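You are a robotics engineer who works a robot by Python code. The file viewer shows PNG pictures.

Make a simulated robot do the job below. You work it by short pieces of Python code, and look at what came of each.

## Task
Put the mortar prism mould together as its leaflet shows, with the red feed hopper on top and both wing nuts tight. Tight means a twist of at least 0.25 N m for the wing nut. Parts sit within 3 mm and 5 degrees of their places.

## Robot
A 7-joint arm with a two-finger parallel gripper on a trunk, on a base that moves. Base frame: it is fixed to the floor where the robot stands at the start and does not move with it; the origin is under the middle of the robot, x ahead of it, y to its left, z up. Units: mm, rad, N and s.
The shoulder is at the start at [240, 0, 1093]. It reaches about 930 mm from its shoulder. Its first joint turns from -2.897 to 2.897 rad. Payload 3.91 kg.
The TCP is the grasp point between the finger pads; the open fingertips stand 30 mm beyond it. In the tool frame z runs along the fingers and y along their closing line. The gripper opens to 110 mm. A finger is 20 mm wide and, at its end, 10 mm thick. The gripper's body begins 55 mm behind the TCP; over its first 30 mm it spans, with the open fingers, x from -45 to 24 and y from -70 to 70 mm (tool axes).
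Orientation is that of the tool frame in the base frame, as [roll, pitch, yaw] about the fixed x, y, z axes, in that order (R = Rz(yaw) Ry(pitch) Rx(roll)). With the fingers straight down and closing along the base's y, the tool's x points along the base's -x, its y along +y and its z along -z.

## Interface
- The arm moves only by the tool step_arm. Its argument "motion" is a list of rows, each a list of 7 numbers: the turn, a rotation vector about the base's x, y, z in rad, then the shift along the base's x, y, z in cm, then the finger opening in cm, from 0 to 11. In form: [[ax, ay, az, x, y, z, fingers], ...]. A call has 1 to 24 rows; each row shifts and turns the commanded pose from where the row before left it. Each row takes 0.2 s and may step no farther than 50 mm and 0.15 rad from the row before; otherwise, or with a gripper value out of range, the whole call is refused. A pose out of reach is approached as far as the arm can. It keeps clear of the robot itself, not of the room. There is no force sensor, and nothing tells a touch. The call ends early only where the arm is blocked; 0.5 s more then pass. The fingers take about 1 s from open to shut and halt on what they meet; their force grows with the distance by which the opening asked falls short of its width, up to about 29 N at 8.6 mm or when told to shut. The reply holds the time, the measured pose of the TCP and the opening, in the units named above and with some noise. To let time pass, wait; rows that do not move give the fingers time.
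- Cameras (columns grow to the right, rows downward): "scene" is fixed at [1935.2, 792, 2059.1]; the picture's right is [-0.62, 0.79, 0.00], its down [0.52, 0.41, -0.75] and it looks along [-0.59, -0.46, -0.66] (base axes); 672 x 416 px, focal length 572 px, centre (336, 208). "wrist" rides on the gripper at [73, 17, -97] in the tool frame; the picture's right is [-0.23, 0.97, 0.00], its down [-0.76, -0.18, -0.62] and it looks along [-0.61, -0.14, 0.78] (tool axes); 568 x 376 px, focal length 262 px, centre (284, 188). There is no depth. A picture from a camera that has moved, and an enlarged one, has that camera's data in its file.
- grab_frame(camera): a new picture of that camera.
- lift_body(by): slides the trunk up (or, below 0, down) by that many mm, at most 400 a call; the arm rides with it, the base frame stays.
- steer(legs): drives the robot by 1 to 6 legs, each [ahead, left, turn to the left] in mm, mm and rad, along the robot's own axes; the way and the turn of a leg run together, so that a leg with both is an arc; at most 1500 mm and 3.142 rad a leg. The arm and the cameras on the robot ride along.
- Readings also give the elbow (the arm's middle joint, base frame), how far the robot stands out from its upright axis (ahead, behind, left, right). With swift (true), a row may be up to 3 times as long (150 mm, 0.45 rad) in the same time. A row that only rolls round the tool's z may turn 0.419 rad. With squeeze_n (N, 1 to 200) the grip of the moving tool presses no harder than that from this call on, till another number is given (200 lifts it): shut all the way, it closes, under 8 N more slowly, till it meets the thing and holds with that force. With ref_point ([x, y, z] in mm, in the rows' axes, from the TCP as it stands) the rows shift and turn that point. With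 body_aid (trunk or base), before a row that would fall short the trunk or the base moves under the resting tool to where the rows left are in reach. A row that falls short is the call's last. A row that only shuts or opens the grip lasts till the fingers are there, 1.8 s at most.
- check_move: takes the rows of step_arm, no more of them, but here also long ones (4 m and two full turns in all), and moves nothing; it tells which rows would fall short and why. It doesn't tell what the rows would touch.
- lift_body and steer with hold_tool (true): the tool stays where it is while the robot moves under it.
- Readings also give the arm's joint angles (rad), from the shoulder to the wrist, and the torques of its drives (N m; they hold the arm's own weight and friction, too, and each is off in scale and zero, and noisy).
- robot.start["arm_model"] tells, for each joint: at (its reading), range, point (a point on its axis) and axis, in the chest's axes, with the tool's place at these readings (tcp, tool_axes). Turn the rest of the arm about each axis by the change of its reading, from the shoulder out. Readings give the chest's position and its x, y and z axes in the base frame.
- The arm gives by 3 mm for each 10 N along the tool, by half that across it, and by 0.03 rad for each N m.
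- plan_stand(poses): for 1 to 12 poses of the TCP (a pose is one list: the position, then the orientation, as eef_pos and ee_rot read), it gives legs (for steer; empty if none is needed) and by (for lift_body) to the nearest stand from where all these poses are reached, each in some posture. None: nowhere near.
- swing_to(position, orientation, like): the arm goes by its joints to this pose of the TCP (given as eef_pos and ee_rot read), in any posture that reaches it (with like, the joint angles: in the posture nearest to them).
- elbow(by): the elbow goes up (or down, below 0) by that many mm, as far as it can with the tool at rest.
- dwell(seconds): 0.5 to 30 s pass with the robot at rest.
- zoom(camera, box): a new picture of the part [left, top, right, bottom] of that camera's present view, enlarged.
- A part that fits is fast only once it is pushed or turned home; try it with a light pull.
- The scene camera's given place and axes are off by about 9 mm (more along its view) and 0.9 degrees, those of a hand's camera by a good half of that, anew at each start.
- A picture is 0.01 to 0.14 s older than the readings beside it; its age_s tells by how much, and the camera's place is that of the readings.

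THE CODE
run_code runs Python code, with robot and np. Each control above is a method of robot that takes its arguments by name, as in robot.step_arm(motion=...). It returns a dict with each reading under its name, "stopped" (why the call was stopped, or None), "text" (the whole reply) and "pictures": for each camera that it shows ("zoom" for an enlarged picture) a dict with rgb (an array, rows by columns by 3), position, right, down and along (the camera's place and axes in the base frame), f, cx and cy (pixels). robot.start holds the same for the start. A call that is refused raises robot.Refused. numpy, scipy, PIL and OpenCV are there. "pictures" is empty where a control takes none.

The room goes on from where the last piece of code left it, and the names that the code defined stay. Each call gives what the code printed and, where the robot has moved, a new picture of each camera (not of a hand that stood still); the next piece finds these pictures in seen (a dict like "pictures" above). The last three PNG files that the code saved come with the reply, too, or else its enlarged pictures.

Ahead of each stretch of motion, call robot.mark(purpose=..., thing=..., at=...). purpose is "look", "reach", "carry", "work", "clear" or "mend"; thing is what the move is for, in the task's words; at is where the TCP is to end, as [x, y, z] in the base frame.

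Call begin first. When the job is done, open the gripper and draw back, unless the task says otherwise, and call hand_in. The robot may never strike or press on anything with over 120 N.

Request:
begin()

```text
The code runs in /workdir/runs/start0.
t: 0.0
eef_pos: [463.7, 208.5, 1125.9]
ee_rot: [3.141, 0.0, 3.141]
finger_gap: 109.9
joint angles: [-1.827, 1.7, 0.89, 2.208, 1.019, 2.011, 2.59]
joint torques: [-0.33, 13.28, -6.28, -2.41, 0.1, 0.1, 0.04]
elbow: [175.5, 351.6, 1162.6]
trunk travel left (down, up): [-608.0, 74.0]
robot x, y, heading: [-2.7, -0.0, 0.003]
stands out: [514.0, 340.0, 423.0, 340.0]
chest position: [139.3, 0.6, 1093.6]
chest axes: [[1.0, 0.0, 0.0], [0.0, 1.0, 0.0], [0.0, 0.0, 1.0]]
at 0 s; pictures: scene, wrist
```

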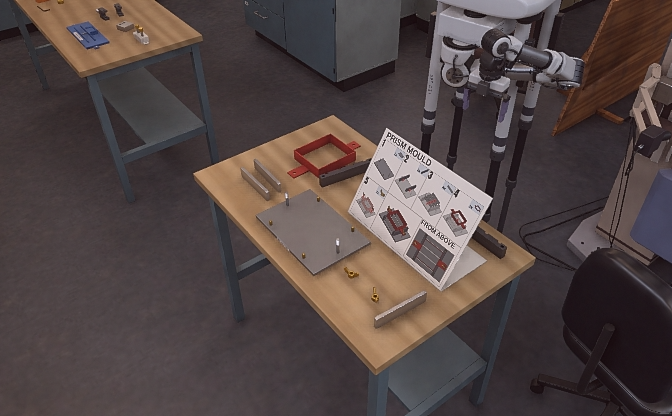

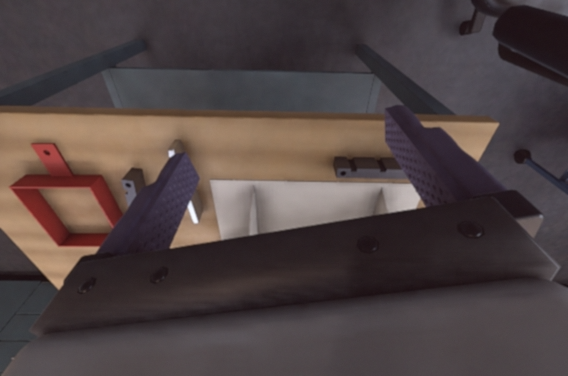

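```python
import json
from PIL import Image
print({k:(v if k not in('pictures',) else None) for k,v in robot.start.items()})
def save(p,name):
    Image.fromarray(np.asarray(p['rgb']).astype('uint8')).save(name)
r=robot.zoom(camera='scene',box=[340,120,500,300])
p=r['pictures']['zoom']; print(p['rgb'].shape,{k:v for k,v in p.items() if k!='rgb'})
save(p,'z1.png')
r=robot.zoom(camera='scene',box=[230,120,400,290]); save(r['pictures']['zoom'],'z2.png')
r=robot.zoom(camera='scene',box=[320,220,520,345]); save(r['pictures']['zoom'],'z3.png')
```

```text
{'stopped': None, 'text': 't: 0.0\neef_pos: [463.7, 208.5, 1125.9]\nee_rot: [3.141, 0.0, 3.141]\nfinger_gap: 109.9\njoint angles: [-1.827, 1.7, 0.89, 2.208, 1.019, 2.011, 2.59]\njoint torques: [-0.33, 13.28, -6.28, -2.41, 0.1, 0.1, 0.04]\nelbow: [175.5, 351.6, 1162.6]\ntrunk travel left (down, up): [-608.0, 74.0]\nrobot x, y, heading: [-2.7, -0.0, 0.003]\nstands out: [514.0, 340.0, 423.0, 340.0]\nchest position: [139.3, 0.6, 1093.6]\nchest axes: [[1.0, 0.0, 0.0], [0.0, 1.0, 0.0], [0.0, 0.0, 1.0]]', 't': 0.0, 'eef_pos': [463.7, 208.5, 1125.9], 'ee_rot': [3.141, 0.0, 3.141], 'finger_gap': 109.9, 'joint angles': [-1.827, 1.7, 0.89, 2.208, 1.019, 2.011, 2.59], 'joint torques': [-0.33, 13.28, -6.28, -2.41, 0.1, 0.1, 0.04], 'elbow': [175.5, 351.6, 1162.6], 'trunk travel left (down, up)': [-608.0, 74.0], 'robot x, y, heading': [-2.7, -0.0, 0.003], 'stands out': [514.0, 340.0, 423.0, 340.0], 'chest position': [139.3, 0.6, 1093.6], 'chest axes': [[1.0, 0.0, 0.0], [0.0, 1.0, 0.0], [0.0, 0.0, 1.0]], 'pictures': None, 'arm_model': {'at': [-1.82736, 1.69995, 0.89012, 2.20749, 1.0184, 2.00992, 2.58989], 'range': [[-2.86234, 2.86234], [-1.15192, 2.16421], [-2.56563, 2.56563], [0.03491, 2.56563], [-2.86234, 2.86234], [-2.00713, 2.00713], [-3.00197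, 3.00197]], 'point': [[100.0, 0.0, 100.0], [100.0, 0.0, 0.0], [72.8, 103.6, 13.9], [36.6, 349.5, 68.4], [134.5, 324.5, 134.1], [323.1, 208.3, 238.2], [323.1, 208.3, 168.2]], 'axis': [[0.0, 0.0, -1.0], [0.9673, 0.2538, 0.0], [-0.2517, 0.9592, 0.1288], [0.5833, 0.2565, -0.7707], [0.7706, -0.4747, 0.4252], [0.5246, 0.8513, -0.0004], [-0.0002, -0.0003, -1.0]], 'slides': [False, False, False, False, False, False, False], 'tcp': [323.1, 208.3, 33.2], 'tool_axes': [[-1.0, 0.0006, 0.0002], [0.0006, 1.0, -0.0003], [-0.0002, -0.0003, -1.0]]}}
(416, 672, 3) {'position': array([1935.2,  792. , 2059.1]), 'right': array([-0.6188,  0.7856,  0.    ]), 'down': array([ 0.5186,  0.4085, -0.7512]), 'along': array([-0.5901, -0.4648, -0.6601]), 'f': 1320.7, 'cx': 141.9, 'cy': 203.4, 'age_s': 0.108}
at 0 s; pictures: z1.png, z2.png, z3.png
```

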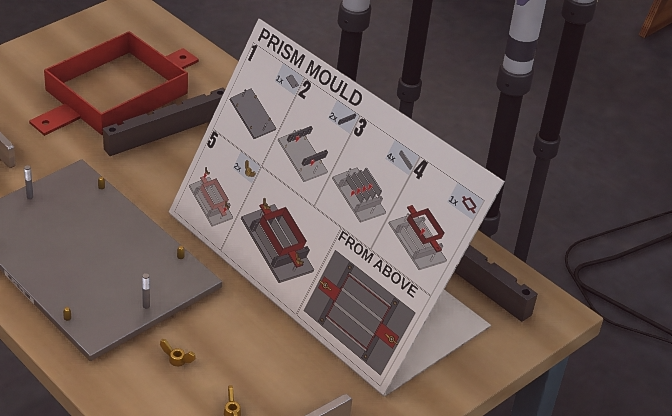

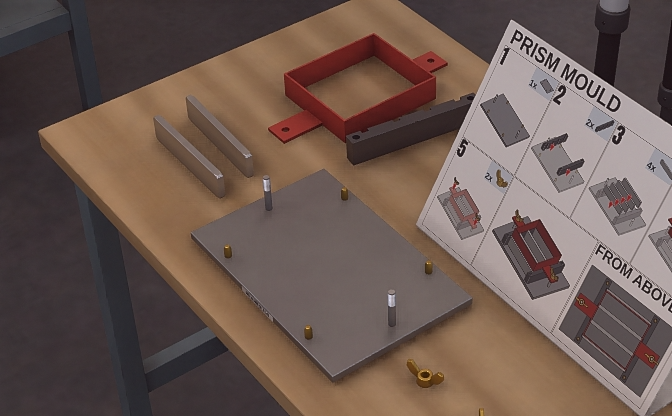

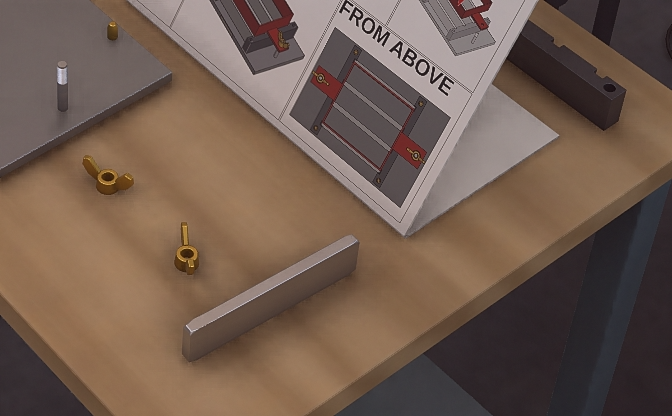

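```python
def Z(cam,box,name):
    r=robot.zoom(camera=cam,box=box); p=r['pictures']['zoom']; save(p,name); return p
Z('scene',[360,135,440,205],'z1.png')
Z('scene',[405,165,490,240],'z2.png')
Z('scene',[395,210,475,290],'z3.png')
```

```text
at 0 s; pictures: z1.png, z2.png, z3.png
```

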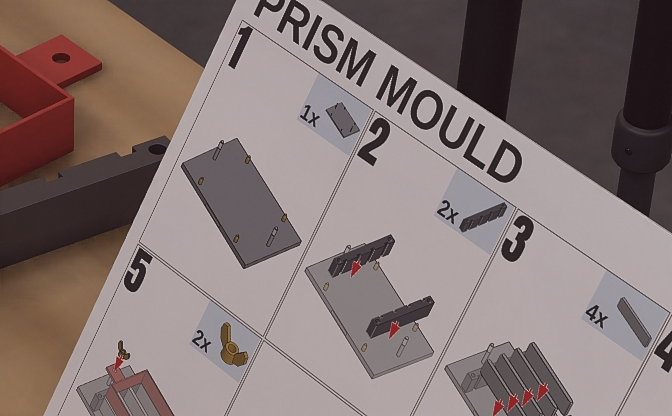

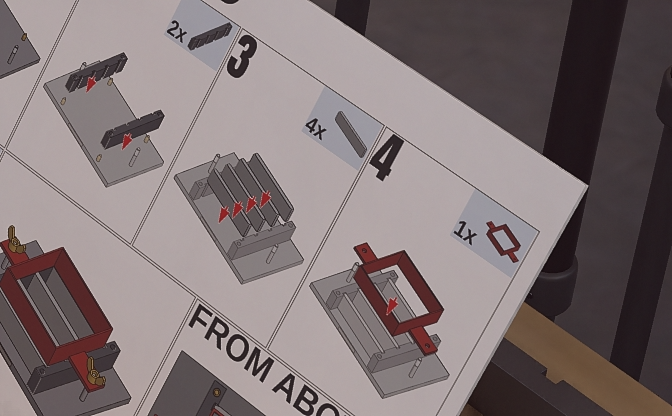

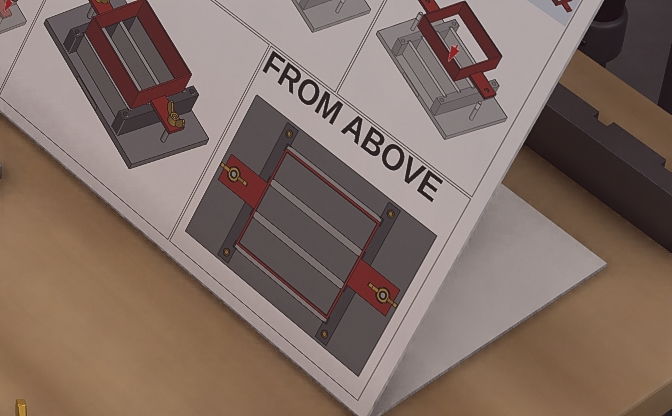

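```python
Z('scene',[345,180,425,250],'z1.png')
Z('scene',[280,125,392,195],'z2.png')
Z('scene',[250,180,380,280],'z3.png')
```

```text
at 0 s; pictures: z1.png, z2.png, z3.png
```

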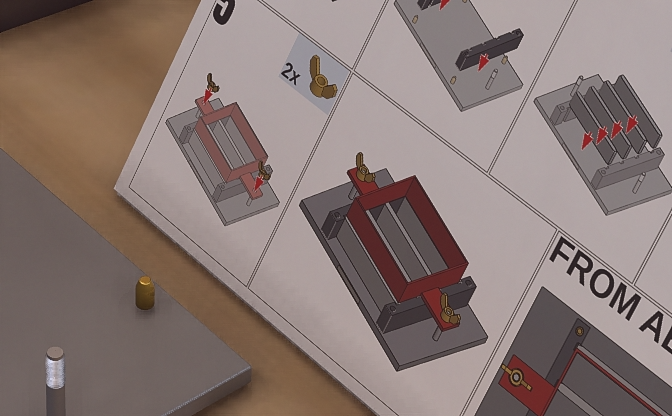

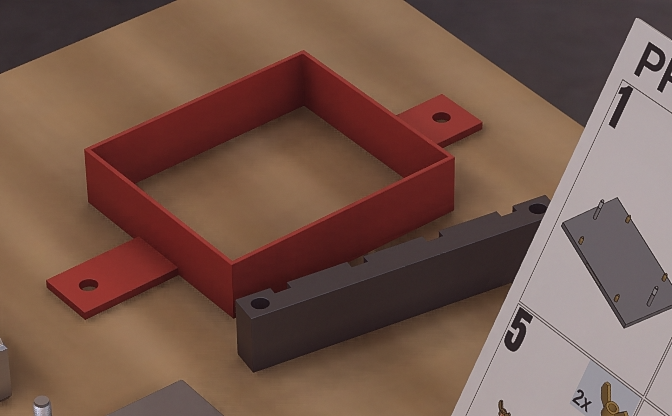

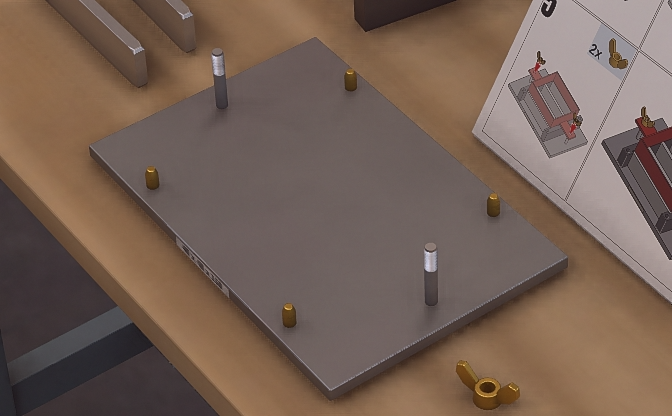

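```python
W0=robot.grab_frame(camera='wrist')['pictures']['wrist']; print({k:v for k,v in W0.items() if k!='rgb'})
S0=robot.grab_frame(camera='scene')['pictures']['scene']; print({k:v for k,v in S0.items() if k!='rgb'})
zw1=Z('wrist',[0,110,240,270],'z1.png')
zw2=Z('wrist',[290,90,520,240],'z2.png')
zs=Z('scene',[440,200,552,290],'z3.png')
```

```text
{'position': array([ 391.3,  224.4, 1222.7]), 'right': array([ 2.286e-01,  9.735e-01, -8.000e-04]), 'down': array([ 0.7609, -0.1783,  0.6239]), 'along': array([ 0.6072, -0.1432, -0.7815]), 'f': 261.7, 'cx': 284.0, 'cy': 188.0, 'age_s': 0.096}
{'position': array([1935.2,  792. , 2059.1]), 'right': array([-0.6188,  0.7856,  0.    ]), 'down': array([ 0.5186,  0.4085, -0.7512]), 'along': array([-0.5901, -0.4648, -0.6601]), 'f': 571.5, 'cx': 336.0, 'cy': 208.0, 'age_s': 0.108}
at 0 s; pictures: z1.png, z2.png, z3.png
```

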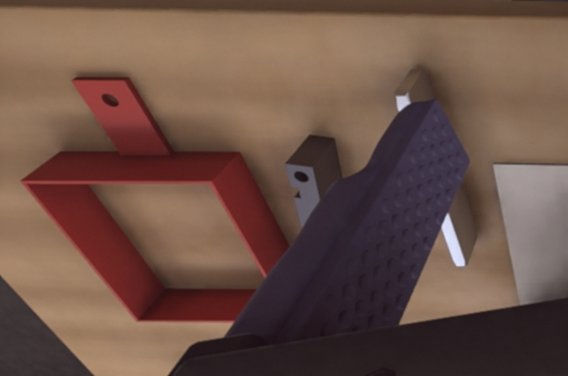

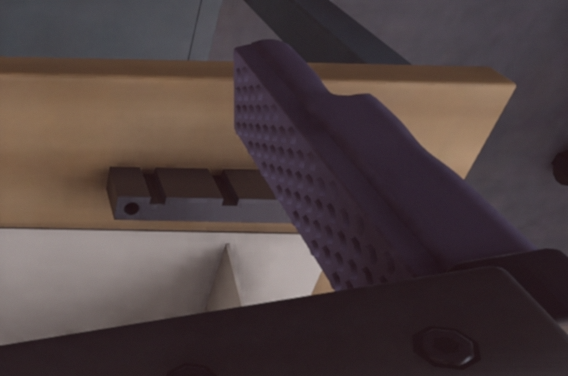

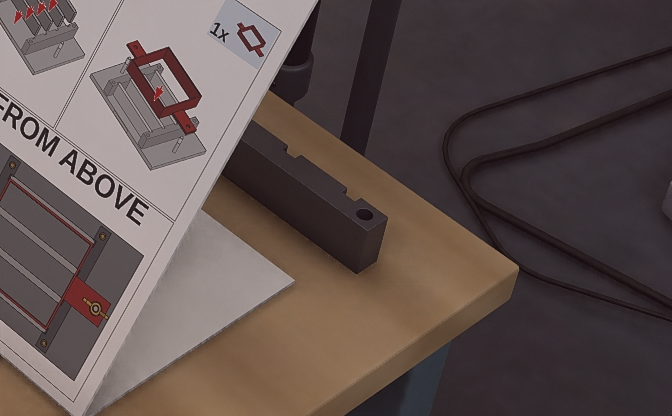

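```python
def ray(p,u,v):
    d=np.array(p['along'])+np.array(p['right'])*(u-p['cx'])/p['f']+np.array(p['down'])*(v-p['cy'])/p['f']
    return np.array(p['position'],float),d/np.linalg.norm(d)
def onz(p,u,v,z):
    o,d=ray(p,u,v); return o+d*(z-o[2])/d[2]
def tri(*obs):
    A=np.zeros((3,3));b=np.zeros(3);R=[]
    for p,u,v in obs:
        o,d=ray(p,u,v);M=np.eye(3)-np.outer(d,d);A+=M;b+=M@o;R.append((o,M))
    x=np.linalg.solve(A,b); return x,[round(float(np.linalg.norm(M@(x-o))),1) for o,M in R]
def proj(p,X):
    d=np.array(X,float)-p['position']; z=d@p['along']
    return np.stack([p['cx']+p['f']*(d@p['right'])/z,p['cy']+p['f']*(d@p['down'])/z],-1)
np.set_printoptions(precision=1,suppress=True)
zh=Z('scene',[280,125,392,195],'a.png')
zb=Z('scene',[250,180,380,280],'b.png')
print('hole',tri((zh,441,117),(zw1,110,100)))
print('tabcorner',tri((zs,519,268),(zw2,515,85)))
print('leaf foot',tri((zs,294,282),(W0,421,181)))
print('wall hole',tri((zh,538,208),(zw1,301,177)))
print('hop top a',tri((zh,304,51),(zw1,23,181)))
print('hop top b',tri((zh,454,157),(zw1,214,181)))
print('hop top c',tri((zh,85,150),(zw1,139,320)))
import os
for f in ['a.png','b.png']: os.remove(f)
```

```text
hole (array([ 525.1, -232.6,  834.6]), [5.1, 5.1])
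tabcorner (array([646.7, 525.5, 826.3]), [4.9, 4.9])
leaf foot (array([743.1, 415.4, 823.2]), [5.5, 5.5])
wall hole (array([ 601. , -105.5,  868.3]), [3.9, 3.9])
hop top a (array([ 558.5, -315.3,  866. ]), [5.7, 5.7])
hop top b (array([ 590.7, -174.1,  867. ]), [5.3, 5.3])
hop top c (array([ 718.6, -355.8,  863.2]), [5.2, 5.2])
at 0 s; pictures: 016_zoom.png, 017_zoom.png
```

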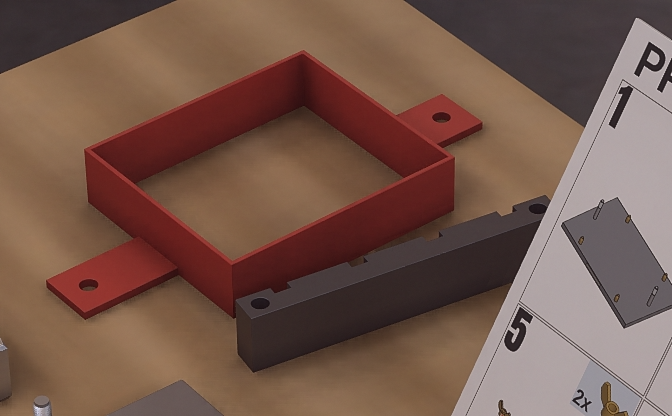

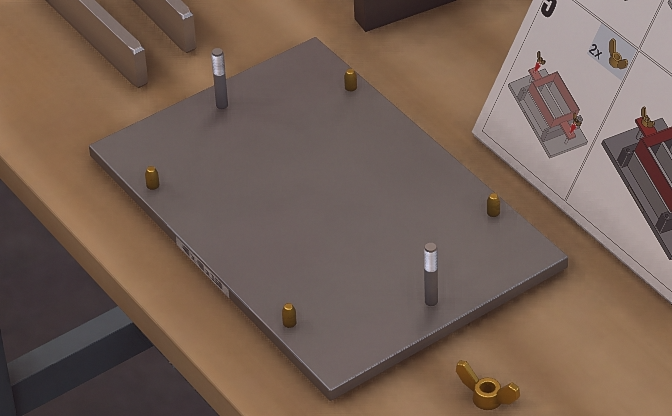

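```python
TZ=827
za=Z('scene',[230,120,400,290],'z1.png')
zc=Z('scene',[320,220,520,345],'z2.png')
zl=Z('scene',[340,120,500,300],'z3.png')
print('table',[onz(S0,u,v,TZ) for u,v in [(193,174),(333,115),(535,259),(375,370)]])
print('base top',[onz(zb,u,v,TZ+10) for u,v in [(90,148),(316,38),(568,260),(331,391)]])
print('pins base',[onz(zb,u,v,TZ+10) for u,v in [(152,186),(351,88),(493,214),(289,324)]])
print('studs base',[onz(zb,u,v,TZ+10) for u,v in [(221,106),(431,302)]])
print('leaflet bottom',[onz(zl,u,v,TZ) for u,v in [(169,212),(387,395),(490,325)]])
def vert(p,u,v,xy):
    o,d=ray(p,u,v); t=((np.array(xy[:2])-o[:2])@d[:2])/(d[:2]@d[:2]); return o+t*d
print('stud top',vert(zb,218,52,onz(zb,221,106,TZ+10)),vert(zb,431,247,onz(zb,431,302,TZ+10)))
print('pin top',vert(zb,152,169,onz(zb,152,186,TZ+10)))
print('nuts',onz(zc,108,186,TZ),onz(zc,187,262,TZ))
print('plate R top',[onz(zc,u,v,TZ+40) for u,v in [(187,327),(355,239)]])
print('plate A',[onz(za,u,v,TZ+40) for u,v in [(157,118),(221,176)]])
print('plate B',[onz(za,u,v,TZ+40) for u,v in [(190,97),(250,156)]])
print('wall1 holes',[onz(zh,u,v,TZ+40) for u,v in [(260,303),(538,208)]], 'foot',onz(zh,254,372,TZ), vert(zh,252,316,onz(zh,254,372,TZ)))
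print('wall2 holes',onz(zs,365,214,TZ+40),onz(zw2,131,208,TZ+40))
print('plate hidden',onz(zw1,402,98,TZ+40),onz(zw1,460,264,TZ+40))
print('hopper holes',onz(zh,441,117,TZ+4),onz(zh,88,285,TZ+4))
print('hopper top',[onz(zh,u,v,TZ+37) for u,v in [(304,51),(454,157),(233,264),(85,150)]])
for z in (1000,1020,1040,1060): print(z,onz(zl,260,18,z),onz(zl,504,181,z))
```

```text
table [array([1002. , -580.8,  827. ]), array([ 397.5, -434.5,  827. ]), array([648.6, 529.7, 827. ]), array([1250.3,  375.1,  827. ])]
base top [array([1029.7, -246.8,  837. ]), array([ 820.9, -196.3,  837. ]), array([901.9, 112.3, 837. ]), array([1106.9,   58.6,  837. ])]
pins base [array([1031.6, -180.1,  837. ]), array([ 851.3, -134.5,  837. ]), array([897. ,  40.2, 837. ]), array([1076.6,   -5.5,  837. ])]
studs base [array([ 930.9, -200.7,  837. ]), array([997.2,  60.1, 837. ])]
leaflet bottom [array([824.6, -34.4, 827. ]), array([926.4, 375.9, 827. ]), array([743.3, 420.1, 827. ])]
stud top [ 930.4 -200.1  891.9] [997.3  60.  892. ]
pin top [1030.7 -179.2  854.2]
nuts [1038.6  142.6  827. ] [1065.2  245.   827. ]
plate R top [array([1146.6,  300.3,  867. ]), array([989.3, 356.2, 867. ])]
plate A [array([ 907.1, -429.2,  867. ]), array([ 944.5, -270.9,  867. ])]
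plate B [array([ 842.9, -427.5,  867. ]), array([ 889.1, -269.3,  867. ])]
wall1 holes [array([ 767.6, -182.6,  867. ]), array([ 596.4, -111.3,  867. ])] foot [ 780.1 -177.6  827. ] [ 780.4 -178.   867.8]
wall2 holes [701.2 441.6 867. ] [659.2 262.1 867. ]
plate hidden [556.5   3.6 867. ] [711.7 -27.3 867. ]
hopper holes [ 515.9 -242.2  831. ] [ 781.7 -302.5  831. ]
hopper top [array([ 549.8, -324.7,  864. ]), array([ 582.5, -183.2,  864. ]), array([ 746.1, -220.4,  864. ]), array([ 714.3, -362.2,  864. ])]
1000 [ 563.7  -70.9 1000. ] [ 677.8  372.6 1000. ]
1020 [ 589.6  -54.6 1020. ] [ 701.6  380.5 1020. ]
1040 [ 615.5  -38.3 1040. ] [ 725.3  388.5 1040. ]
1060 [ 641.4  -22.  1060. ] [ 749.1  396.4 1060. ]
at 0 s; pictures: z1.png, z2.png, z3.png
```

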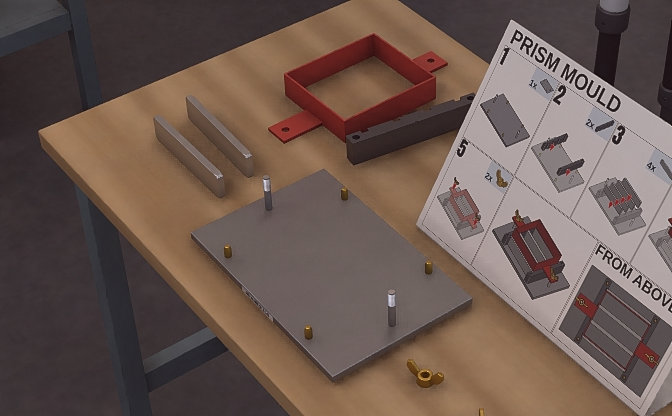

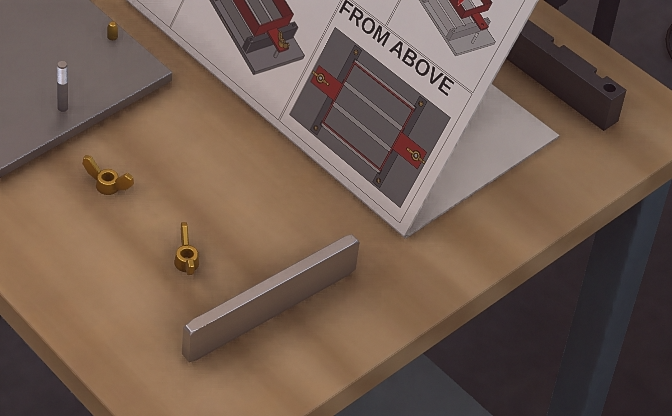

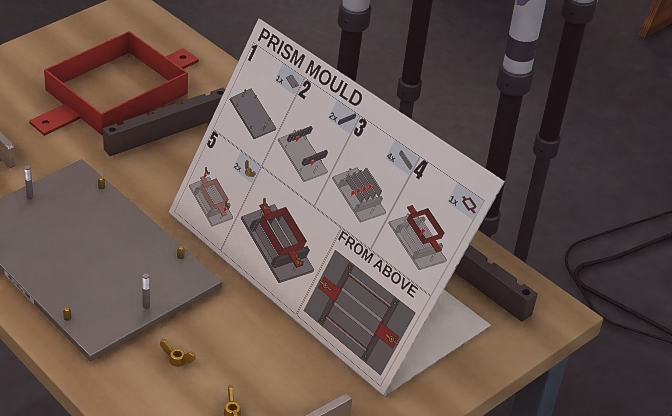

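```python
Z('scene',[400,0,620,140],'z1.png')
Z('scene',[500,20,612,110],'z2.png')
Z('scene',[170,180,560,416],'z3.png')
print(robot.check_move(motion=[[0,0,0,20,-35,-20,6]]))
import math
def pose(x,y,z,yaw): return [x,y,z,math.pi,0,yaw]
ps=[pose(682,-147,870,math.pi-0.4),pose(680,352,870,math.pi-0.25+1.57),pose(926,-350,870,math.pi+1.3),pose(1068,328,870,math.pi-.3),pose(634,-12,870,math.pi-.2),pose(964,-70,880,math.pi-.25+1.57),pose(1065,245,860,math.pi),pose(649,-272,870,math.pi)]
print(robot.plan_stand(poses=ps))
```

```text
{'stopped': None, 'text': 'every row is in reach', 'every row is in reach': '', 'pictures': {}}
{'stopped': None, 'text': 'legs: [[225.0, 150.0, 0.0], [0.0, 0.0, -0.262]]\nby: -200.0', 'legs': [[225.0, 150.0, 0.0], [0.0, 0.0, -0.262]], 'by': -200.0, 'pictures': {}}
at 0 s; pictures: scene, wrist, z1.png, z2.png, z3.png
```

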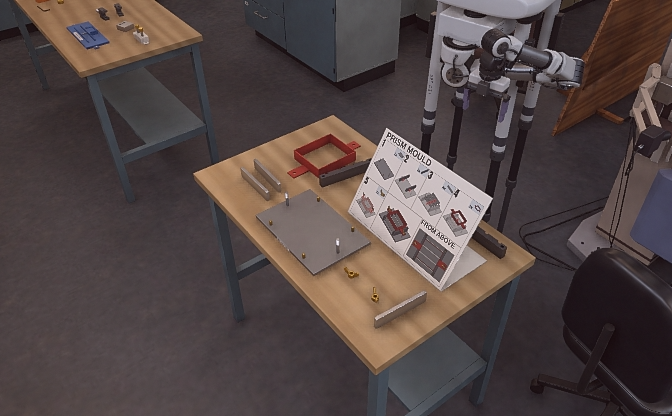

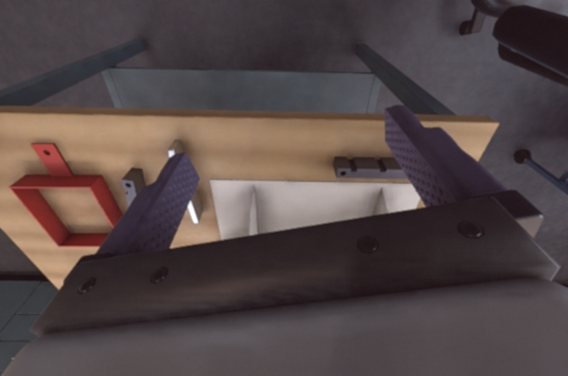

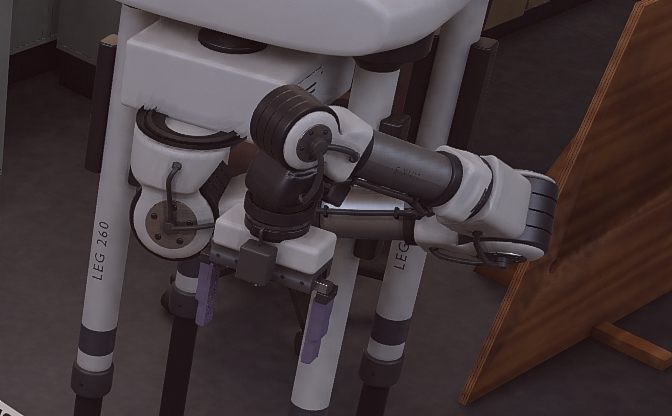

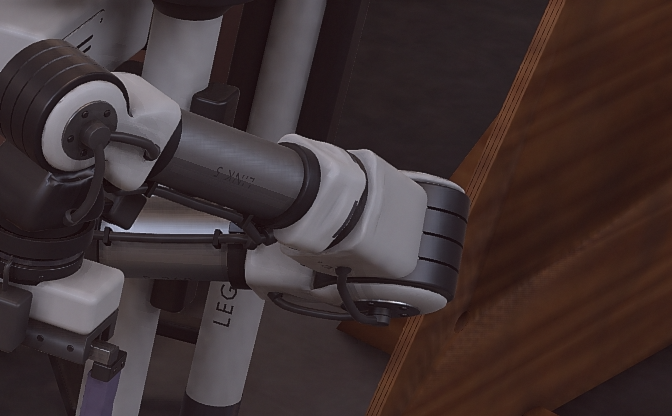

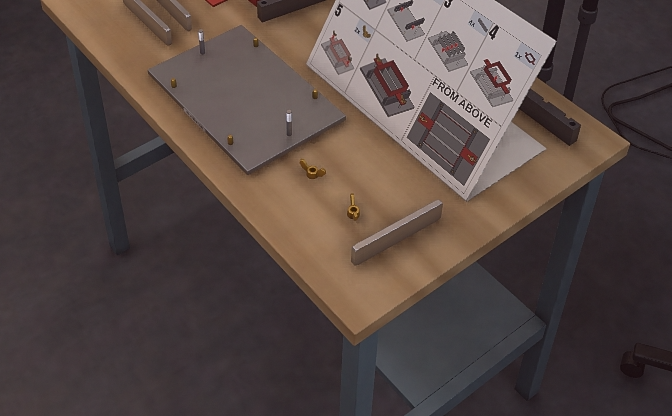

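```python
from scipy.spatial.transform import Rotation as Rot
from scipy.optimize import least_squares
AM=robot.start['arm_model']
q0=np.array(AM['at']);PT=np.array(AM['point']);AX=np.array(AM['axis']);AX/=np.linalg.norm(AX,axis=1)[:,None]
RNG=np.array(AM['range'])
def fk(q):
    R=np.eye(3);t=np.zeros(3);pts=[]
    for i in range(7):
        pts.append(R@PT[i]+t)
        Ri=Rot.from_rotvec(AX[i]*(q[i]-q0[i])).as_matrix()
        t=t+R@(PT[i]-Ri@PT[i]);R=R@Ri
    return R@np.array(AM['tcp'])+t,R@np.array(AM['tool_axes']).T,np.array(pts)
TH=-0.253
ev=np.array([math.cos(TH),math.sin(TH),0]);eu=np.array([-math.sin(TH),math.cos(TH),0]);ez=np.array([0,0,1.])
def T2B(v,u,z): return v*ev+u*eu+z*ez
def B2T(X): X=np.array(X,float); return np.stack([X@ev,X@eu,X[...,2]],-1)
def Rdown(yaw): return Rot.from_euler('xyz',[math.pi,0,yaw]).as_matrix()
def ik(p,R,qs,ez_t=None):
    def f(q):
        a,Rm,pts=fk(q)
        e=[*(a-p),*(200*Rot.from_matrix(Rm@R.T).as_rotvec()),*(0.5*(q-qs))]
        if ez_t is not None: e.append(0.03*(pts[3][2]-ez_t))
        return np.array(e)
    s=least_squares(f,np.clip(qs,RNG[:,0]+1e-3,RNG[:,1]-1e-3),bounds=(RNG[:,0],RNG[:,1]))
    return s.x,np.linalg.norm(s.fun[:6])
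def segd(a,b,c,d):
    s=np.linspace(0,1,40)[:,None];A=a+(b-a)*s;B=c+(d-c)*s
    return np.min(np.linalg.norm(A[:,None]-B[None],axis=2))
np.set_printoptions(precision=2,suppress=True,linewidth=160)
tg={'wall1':(697,28,865,0),'wall1place':(950,263,875,0),'wall2':(570,511,865,90),'w2place':(950,83,875,0),'A':(984,-107,870,90),'A-':(984,-107,870,-90),'mould':(1025,173,880,90),'mould-':(1025,173,880,-90),'hid':(617,147,870,0),'R':(952,585,870,0),'nut2':(970,503,858,0),'studL':(950,308,910,0),'studR':(950,38,910,0),'over':(650,400,1170,45),'over2':(900,500,1170,45)}
for (sv,su) in [(140,200),(140,240)]:
    ch=np.array([sv+140,su,1167.])
    print('stand',sv,su,T2B(sv,su,0))
    for k,(v,u,z,y) in tg.items():
        q,e=ik(np.array([v,u,z])-ch,Rdown(math.pi+math.radians(y)),np.array([-.8,1.8,.9,1.3,.8,1.4,1.5+0]),120)
        pts=fk(q)[2]+ch
        L=(np.array([647,173,1080.]),np.array([647,595,1080.]))
        print(k,round(e,1),q,pts[3].round(),round(segd(pts[1],pts[3],*L)),round(segd(pts[3],pts[5],*L)))
print([onz(S0,u,v,0) for u,v in [(555,135),(640,118),(520,235),(600,215),(570,245),(535,390)]])
print(B2T(np.array([onz(S0,u,v,0) for u,v in [(238,320),(477,410)]])))
```

```text
stand 140 200 [185.61 158.59   0.  ]
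wall1 0.0 [-0.44  1.96  2.1   2.25  1.57  0.93  1.44] [ 701.  318. 1286.] 174 94
wall1place 0.0 [-0.62  1.97  2.35  1.48  0.98  0.92  2.65] [ 673.  377. 1283.] 179 179
wall2 0.0 [-1.96  1.96  2.1   2.24  1.56  0.92  1.39] [ 281.  527. 1287.] 281 78
w2place 0.0 [-0.28  1.97  2.38  1.44  0.94  0.92  2.37] [ 716.  270. 1282.] 169 198
A 0.1 [0.24 1.8  2.57 0.86 0.65 1.08 0.84] [ 723.   97. 1220.] 135 176
A- 95.2 [0.01 1.87 2.28 1.44 1.57 0.82 3.  ] [ 731.  171. 1250.] 146 180
mould 0.0 [-0.25  1.91  2.57  1.1   0.66  0.99  1.2 ] [ 723.  267. 1260.] 154 194
mould- 114.1 [-0.37  2.08  2.57  1.71  1.85  0.42  3.  ] [ 694.  301. 1316.] 193 176
hid 9.0 [-0.85  1.96  2.11  2.57  1.77  0.96  1.48] [ 627.  437. 1286.] 194 21
R 41.8 [-1.08  1.57  1.84  1.08  1.56  1.27  3.  ] [ 579.  502. 1156.] 102 58
nut2 16.1 [-0.99  1.52  1.8   1.07  1.55  1.33  3.  ] [ 606.  481. 1141.] 73 51
studL 0.0 [-0.75  1.96  2.21  1.47  1.04  1.03  2.71] [ 648.  413. 1284.] 187 178
studR 0.0 [-0.25  1.96  2.25  1.41  0.99  1.03  2.29] [ 718.  258. 1283.] 169 206
over 0.0 [-1.82  1.86  1.09  2.18  1.05  1.77  1.87] [ 327.  537. 1287.] 281 284
over2 0.0 [-1.15  1.9   1.46  1.19  1.3   1.79  2.27] [ 549.  496. 1287.] 225 225
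stand 140 240 [195.62 197.32   0.  ]
wall1 0.0 [-0.32  1.96  2.11  2.19  1.53  0.92  1.39] [ 713.  318. 1286.] 172 96
wall1place 0.0 [-0.56  1.97  2.34  1.49  0.99  0.92  2.57] [ 683.  399. 1283.] 177 184
wall2 0.0 [-1.94  1.96  2.1   2.34  1.64  0.93  1.25] [ 286.  568. 1287.] 281 78
w2place 0.0 [-0.18  1.97  2.41  1.39  0.89  0.92  2.35] [ 721.  277. 1282.] 168 200
A 0.2 [0.34 1.73 2.57 0.68 0.63 1.16 0.85] [ 714.  103. 1193.] 114 149
A- 96.9 [0.06 1.81 2.23 1.36 1.57 0.87 3.  ] [ 732.  190. 1233.] 135 167
mould 0.0 [-0.18  1.91  2.57  1.08  0.66  1.    1.14] [ 727.  285. 1258.] 152 194
mould- 111.8 [-0.29  2.07  2.57  1.69  1.78  0.44  3.  ] [ 701.  317. 1314.] 190 180
hid 1.0 [-0.71  1.96  2.1   2.57  1.79  0.97  1.32] [ 659.  437. 1286.] 185 28
R 26.5 [-1.07  1.55  1.81  1.11  1.56  1.31  3.  ] [ 584.  538. 1151.] 95 56
nut2 2.2 [-0.94  1.56  1.86  1.09  1.45  1.3   3.  ] [ 618.  512. 1153.] 78 63
studL 0.0 [-0.7   1.96  2.2   1.49  1.06  1.03  2.62] [ 658.  439. 1284.] 184 182
studR 0.0 [-0.14  1.96  2.3   1.35  0.93  1.03  2.27] [ 722.  263. 1283.] 168 208
over 0.0 [-1.75  1.86  1.05  2.24  1.01  1.77  1.73] [ 349.  580. 1287.] 281 282
over2 0.0 [-1.15  1.9   1.43  1.29  1.29  1.79  2.16] [ 551.  535. 1287.] 225 224
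[array([-1325.91,     3.85,     0.  ]), array([-1868.81,   369.22,     0.  ]), array([-328.86,  221.95,    0.  ]), array([-740.11,  493.9 ,    0.  ]), array([-417.8 ,  452.98,    0.  ]), array([468.9 , 651.97,   0.  ])]
[[1062.81 -275.64    0.  ]
 [ 540.88  667.01    0.  ]]
at 0 s; pictures: none, as the robot has not moved
```

```python
LOG=[]
def show(r):
    LOG.append({k:v for k,v in r.items() if k!='pictures'})
    p=np.array(r['eef_pos']);R=Rot.from_euler('xyz',r['ee_rot']).as_matrix()
    yaw=(math.degrees(math.atan2(R[1,0],R[0,0])-math.pi-TH)+45)%360-45
    print('t',r['t'],'stop',r['stopped'],'tcp',p,'T',B2T(p).round(1),'yawT %.2f'%yaw,'zaxT',B2T(R[:,2]).round(3),'gap',r['finger_gap'])
    print('   q',r['joint angles'],'elbowT',B2T(r['elbow']).round(),'chest',B2T(r['chest position']).round(),'tq',r['joint torques'])
robot.mark(purpose='reach',thing='end wall',at=[696,283,1198])
r=robot.lift_body(by=72);show(r)
r=robot.steer(legs=[[170,221,-0.253]]);show(r);print(r['text'])
```

```text
t 1.4 stop None tcp [ 463.7  209.4 1198.1] T [ 396.5  318.8 1198.1] yawT 14.46 zaxT [-0.  0. -1.] gap 109.9
   q [-1.827, 1.7, 0.89, 2.208, 1.018, 2.009, 2.59] elbowT [  85.  384. 1235.] chest [ 136.   35. 1165.] tq [-0.02, 13.64, -6.55, -2.65, 0.05, 0.24, 0.09]
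t 4.1 stop None tcp [ 694.9  290.5 1197.9] T [ 600.1  455.2 1197.9] yawT 0.20 zaxT [ 0. -0. -1.] gap 109.9
   q [-1.827, 1.702, 0.89, 2.206, 1.018, 2.011, 2.59] elbowT [ 314.  599. 1234.] chest [ 277.  246. 1166.] tq [-0.22, 12.85, -6.59, -2.35, 0.11, 0.13, 0.05]
t: 4.1
eef_pos: [694.9, 290.5, 1197.9]
ee_rot: [-3.141, 0.001, 2.892]
finger_gap: 109.9
joint angles: [-1.827, 1.702, 0.89, 2.206, 1.018, 2.011, 2.59]
joint torques: [-0.22, 12.85, -6.59, -2.35, 0.11, 0.13, 0.05]
elbow: [454.3, 501.1, 1233.9]
trunk travel left (down, up): [-680.0, 2.0]
robot x, y, heading: [194.5, 205.1, -0.251]
stands out: [514.0, 340.0, 423.0, 340.0]
chest position: [330.0, 168.9, 1166.1]
chest axes: [[0.9693, -0.2457, -0.0002], [0.2457, 0.9693, -0.0001], [0.0002, 0.0, 1.0]]
at 4 s; pictures: scene, wrist
```

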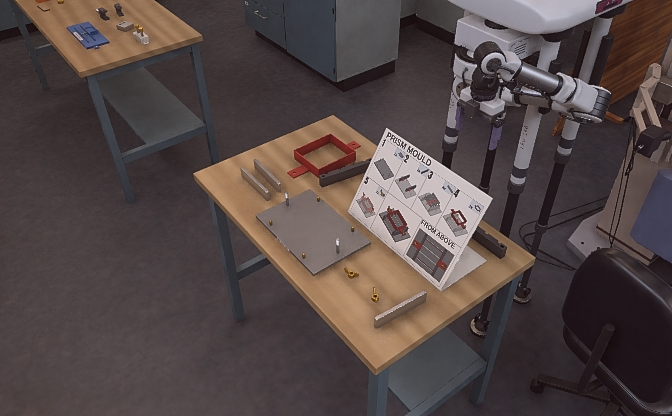

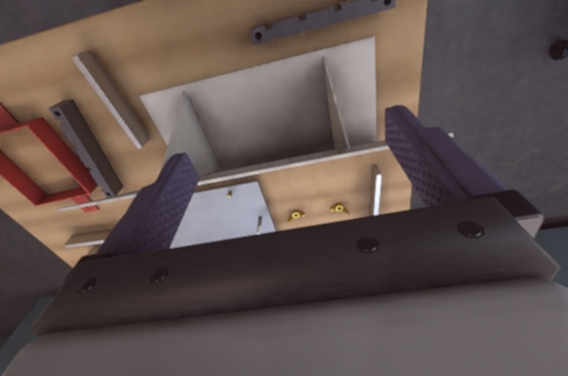

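```python
r=robot.grab_frame(camera='wrist');print(r['text']); print(r.keys())
def avgpose(n=12):
    P=[];Q=[];C=[]
    for i in range(n):
        r=robot.grab_frame(camera='wrist');p=r['pictures']['wrist']
        P.append(p['position']);Q.append(np.array([p['right'],p['down'],p['along']]).T)
    return np.array(P),np.array(Q)
P,Q=avgpose()
print(P.mean(0),P.std(0),Rot.from_matrix(Q@Q[0].T).as_rotvec().std(0)*1000)
b1=Z('wrist',[230,0,410,120],'z1.png')
b2=Z('wrist',[210,150,400,260],'z2.png')
b3=Z('wrist',[0,40,240,230],'z3.png')
```

```text
taken
dict_keys(['stopped', 'text', 'taken', 'pictures'])
[ 629.3  326.  1295.2] [0. 0. 0.] [0. 0. 0.]
at 4 s; pictures: z1.png, z2.png, z3.png
```

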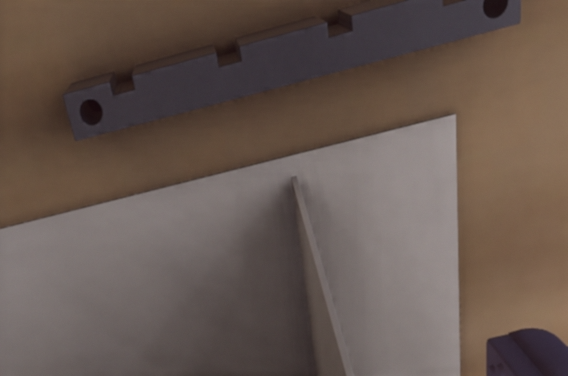

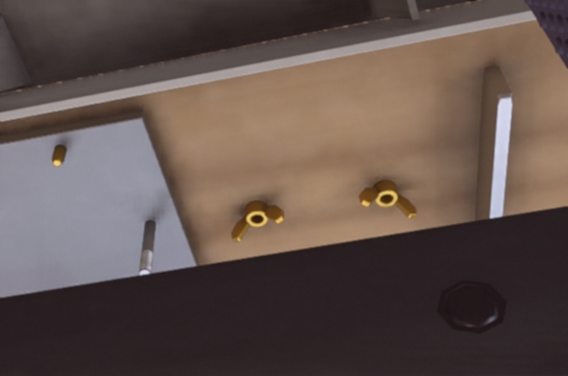

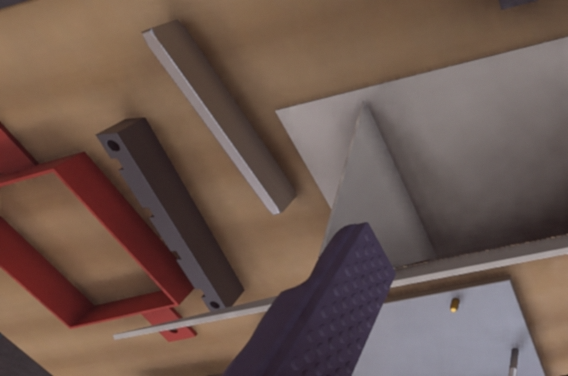

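```python
import cv2
from PIL import ImageDraw
def zoom_at(cam,u,v,k=6):
    W,H=(672,416) if cam=='scene' else (568,376)
    w,h=W/k,H/k
    l=min(max(u-w/2,0),W-w);t=min(max(v-h/2,0),H-h)
    return robot.zoom(camera=cam,box=[l,t,l+w,t+h])['pictures']['zoom']
def mosaic(tiles,name,half=28,up=4,cols=4,marks=None):
    # tiles: (label,pic,u,v); tile centre = (u,v) in pixel-edge coordinates
    n=len(tiles);S=2*half*up;rows=(n+cols-1)//cols
    M=Image.new('RGB',(min(n,cols)*(S+4),rows*(S+4)),(255,255,255))
    for i,(lab,p,u,v) in enumerate(tiles):
        A=np.array([[1/up,0,u-half-0.5+0.5/up],[0,1/up,v-half-0.5+0.5/up]])
        im=cv2.warpAffine(np.asarray(p['rgb']).astype('uint8'),A,(S,S),flags=cv2.INTER_CUBIC|cv2.WARP_INVERSE_MAP)
        im=(255*np.clip(im/max(np.percentile(im,99.5),60),0,1)**0.75).astype('uint8')
        im=Image.fromarray(im);d=ImageDraw.Draw(im);c=S/2
        for a,b in [(-14,-4),(4,14)]:
            d.line([c+a,c,c+b,c],fill=(0,255,0));d.line([c,c+a,c,c+b],fill=(0,255,0))
        d.text((2,2),lab,fill=(255,255,0))
        M.paste(im,((i%cols)*(S+4),(i//cols)*(S+4)))
    M.save(name)
s_b1=zoom_at('scene',295,212);s_b2=zoom_at('scene',330,245);s_n=zoom_at('scene',380,298)
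save(s_b1,'z1.png');save(s_b2,'z2.png');save(s_n,'z3.png')
```

```text
at 4 s; pictures: z1.png, z2.png, z3.png
```

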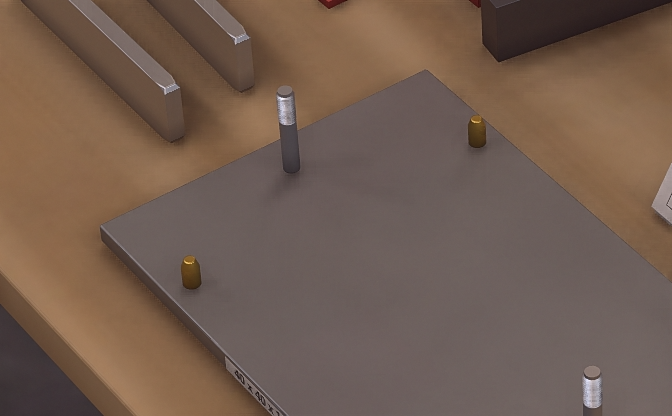

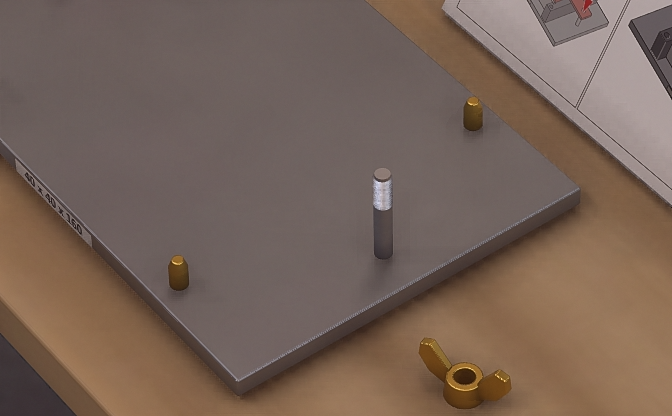

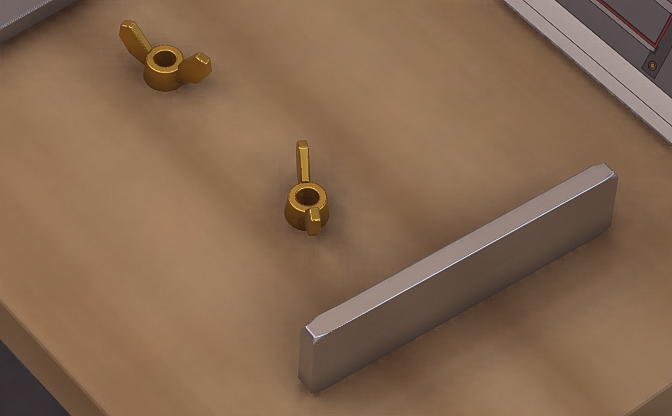

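```python
s_h=zoom_at('scene',330,160);s_w2=zoom_at('scene',495,240)
OBS={}  # (picname,point)->(u,v)
PICS={'s_b1':s_b1,'s_b2':s_b2,'s_n':s_n,'zh':zh,'zs':zs,'zw1':zw1,'zw2':zw2,'b1':b1,'b2':b2,'b3':b3,'zl':zl}
def add(pic,**k):
    for n,uv in k.items(): OBS[(pic,n)]=uv
add('s_b1',pFR=(190.5,259.5),pNR=(476.5,119),sR=(285.5,91.5),sL=(592,372),bFR=(101,227),bNR=(427,70))
add('s_b2',pFL=(178,260),pNL=(473,101),sL=(382,174),bNL=(580,189),bFL=(238,382),n1=(464,375))
add('s_n',n1=(164,58),n2=(307,196))
add('zh',w1f=(260,303),w1n=(538,208),hn=(441,117),hf=(88,285),hNR=(304,51),hNL=(454,157),hFL=(233,264),hFR=(85,150))
add('zs',w2l=(365,214),foot=(294,282),tNL=(519,268))
def chk(keys,name,**k): mosaic([(a+' '+b,PICS[a],*OBS[(a,b)]) for a,b in keys],name,**k)
ks=list(OBS)
chk(ks[:14],'z1.png',half=20,up=5,cols=5);chk(ks[14:],'z2.png',half=20,up=5,cols=5)
add('zw1',hn=(110,100),w1n=(301,177),hNR=(23,181),hNL=(214,181),hFR=(139,320),footR=(494,164))
add('zw2',w2r=(131,208),tNL=(515,85))
add('b1',w2r=(91,112),w2l=(495,5),foot=(456,114))
add('b2',pNL=(57.5,162),n1=(257,218),n2=(387,199),bNL=(143,117))
add('b3',w1n=(113,146),w1f=(215,305),hf=(175,332),hFR=(71,327),footR=(276,110))
chk(list(OBS)[len(ks):],'z3.png',half=20,up=5,cols=5)
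```

```text
at 4 s; pictures: z1.png, z2.png, z3.png
```

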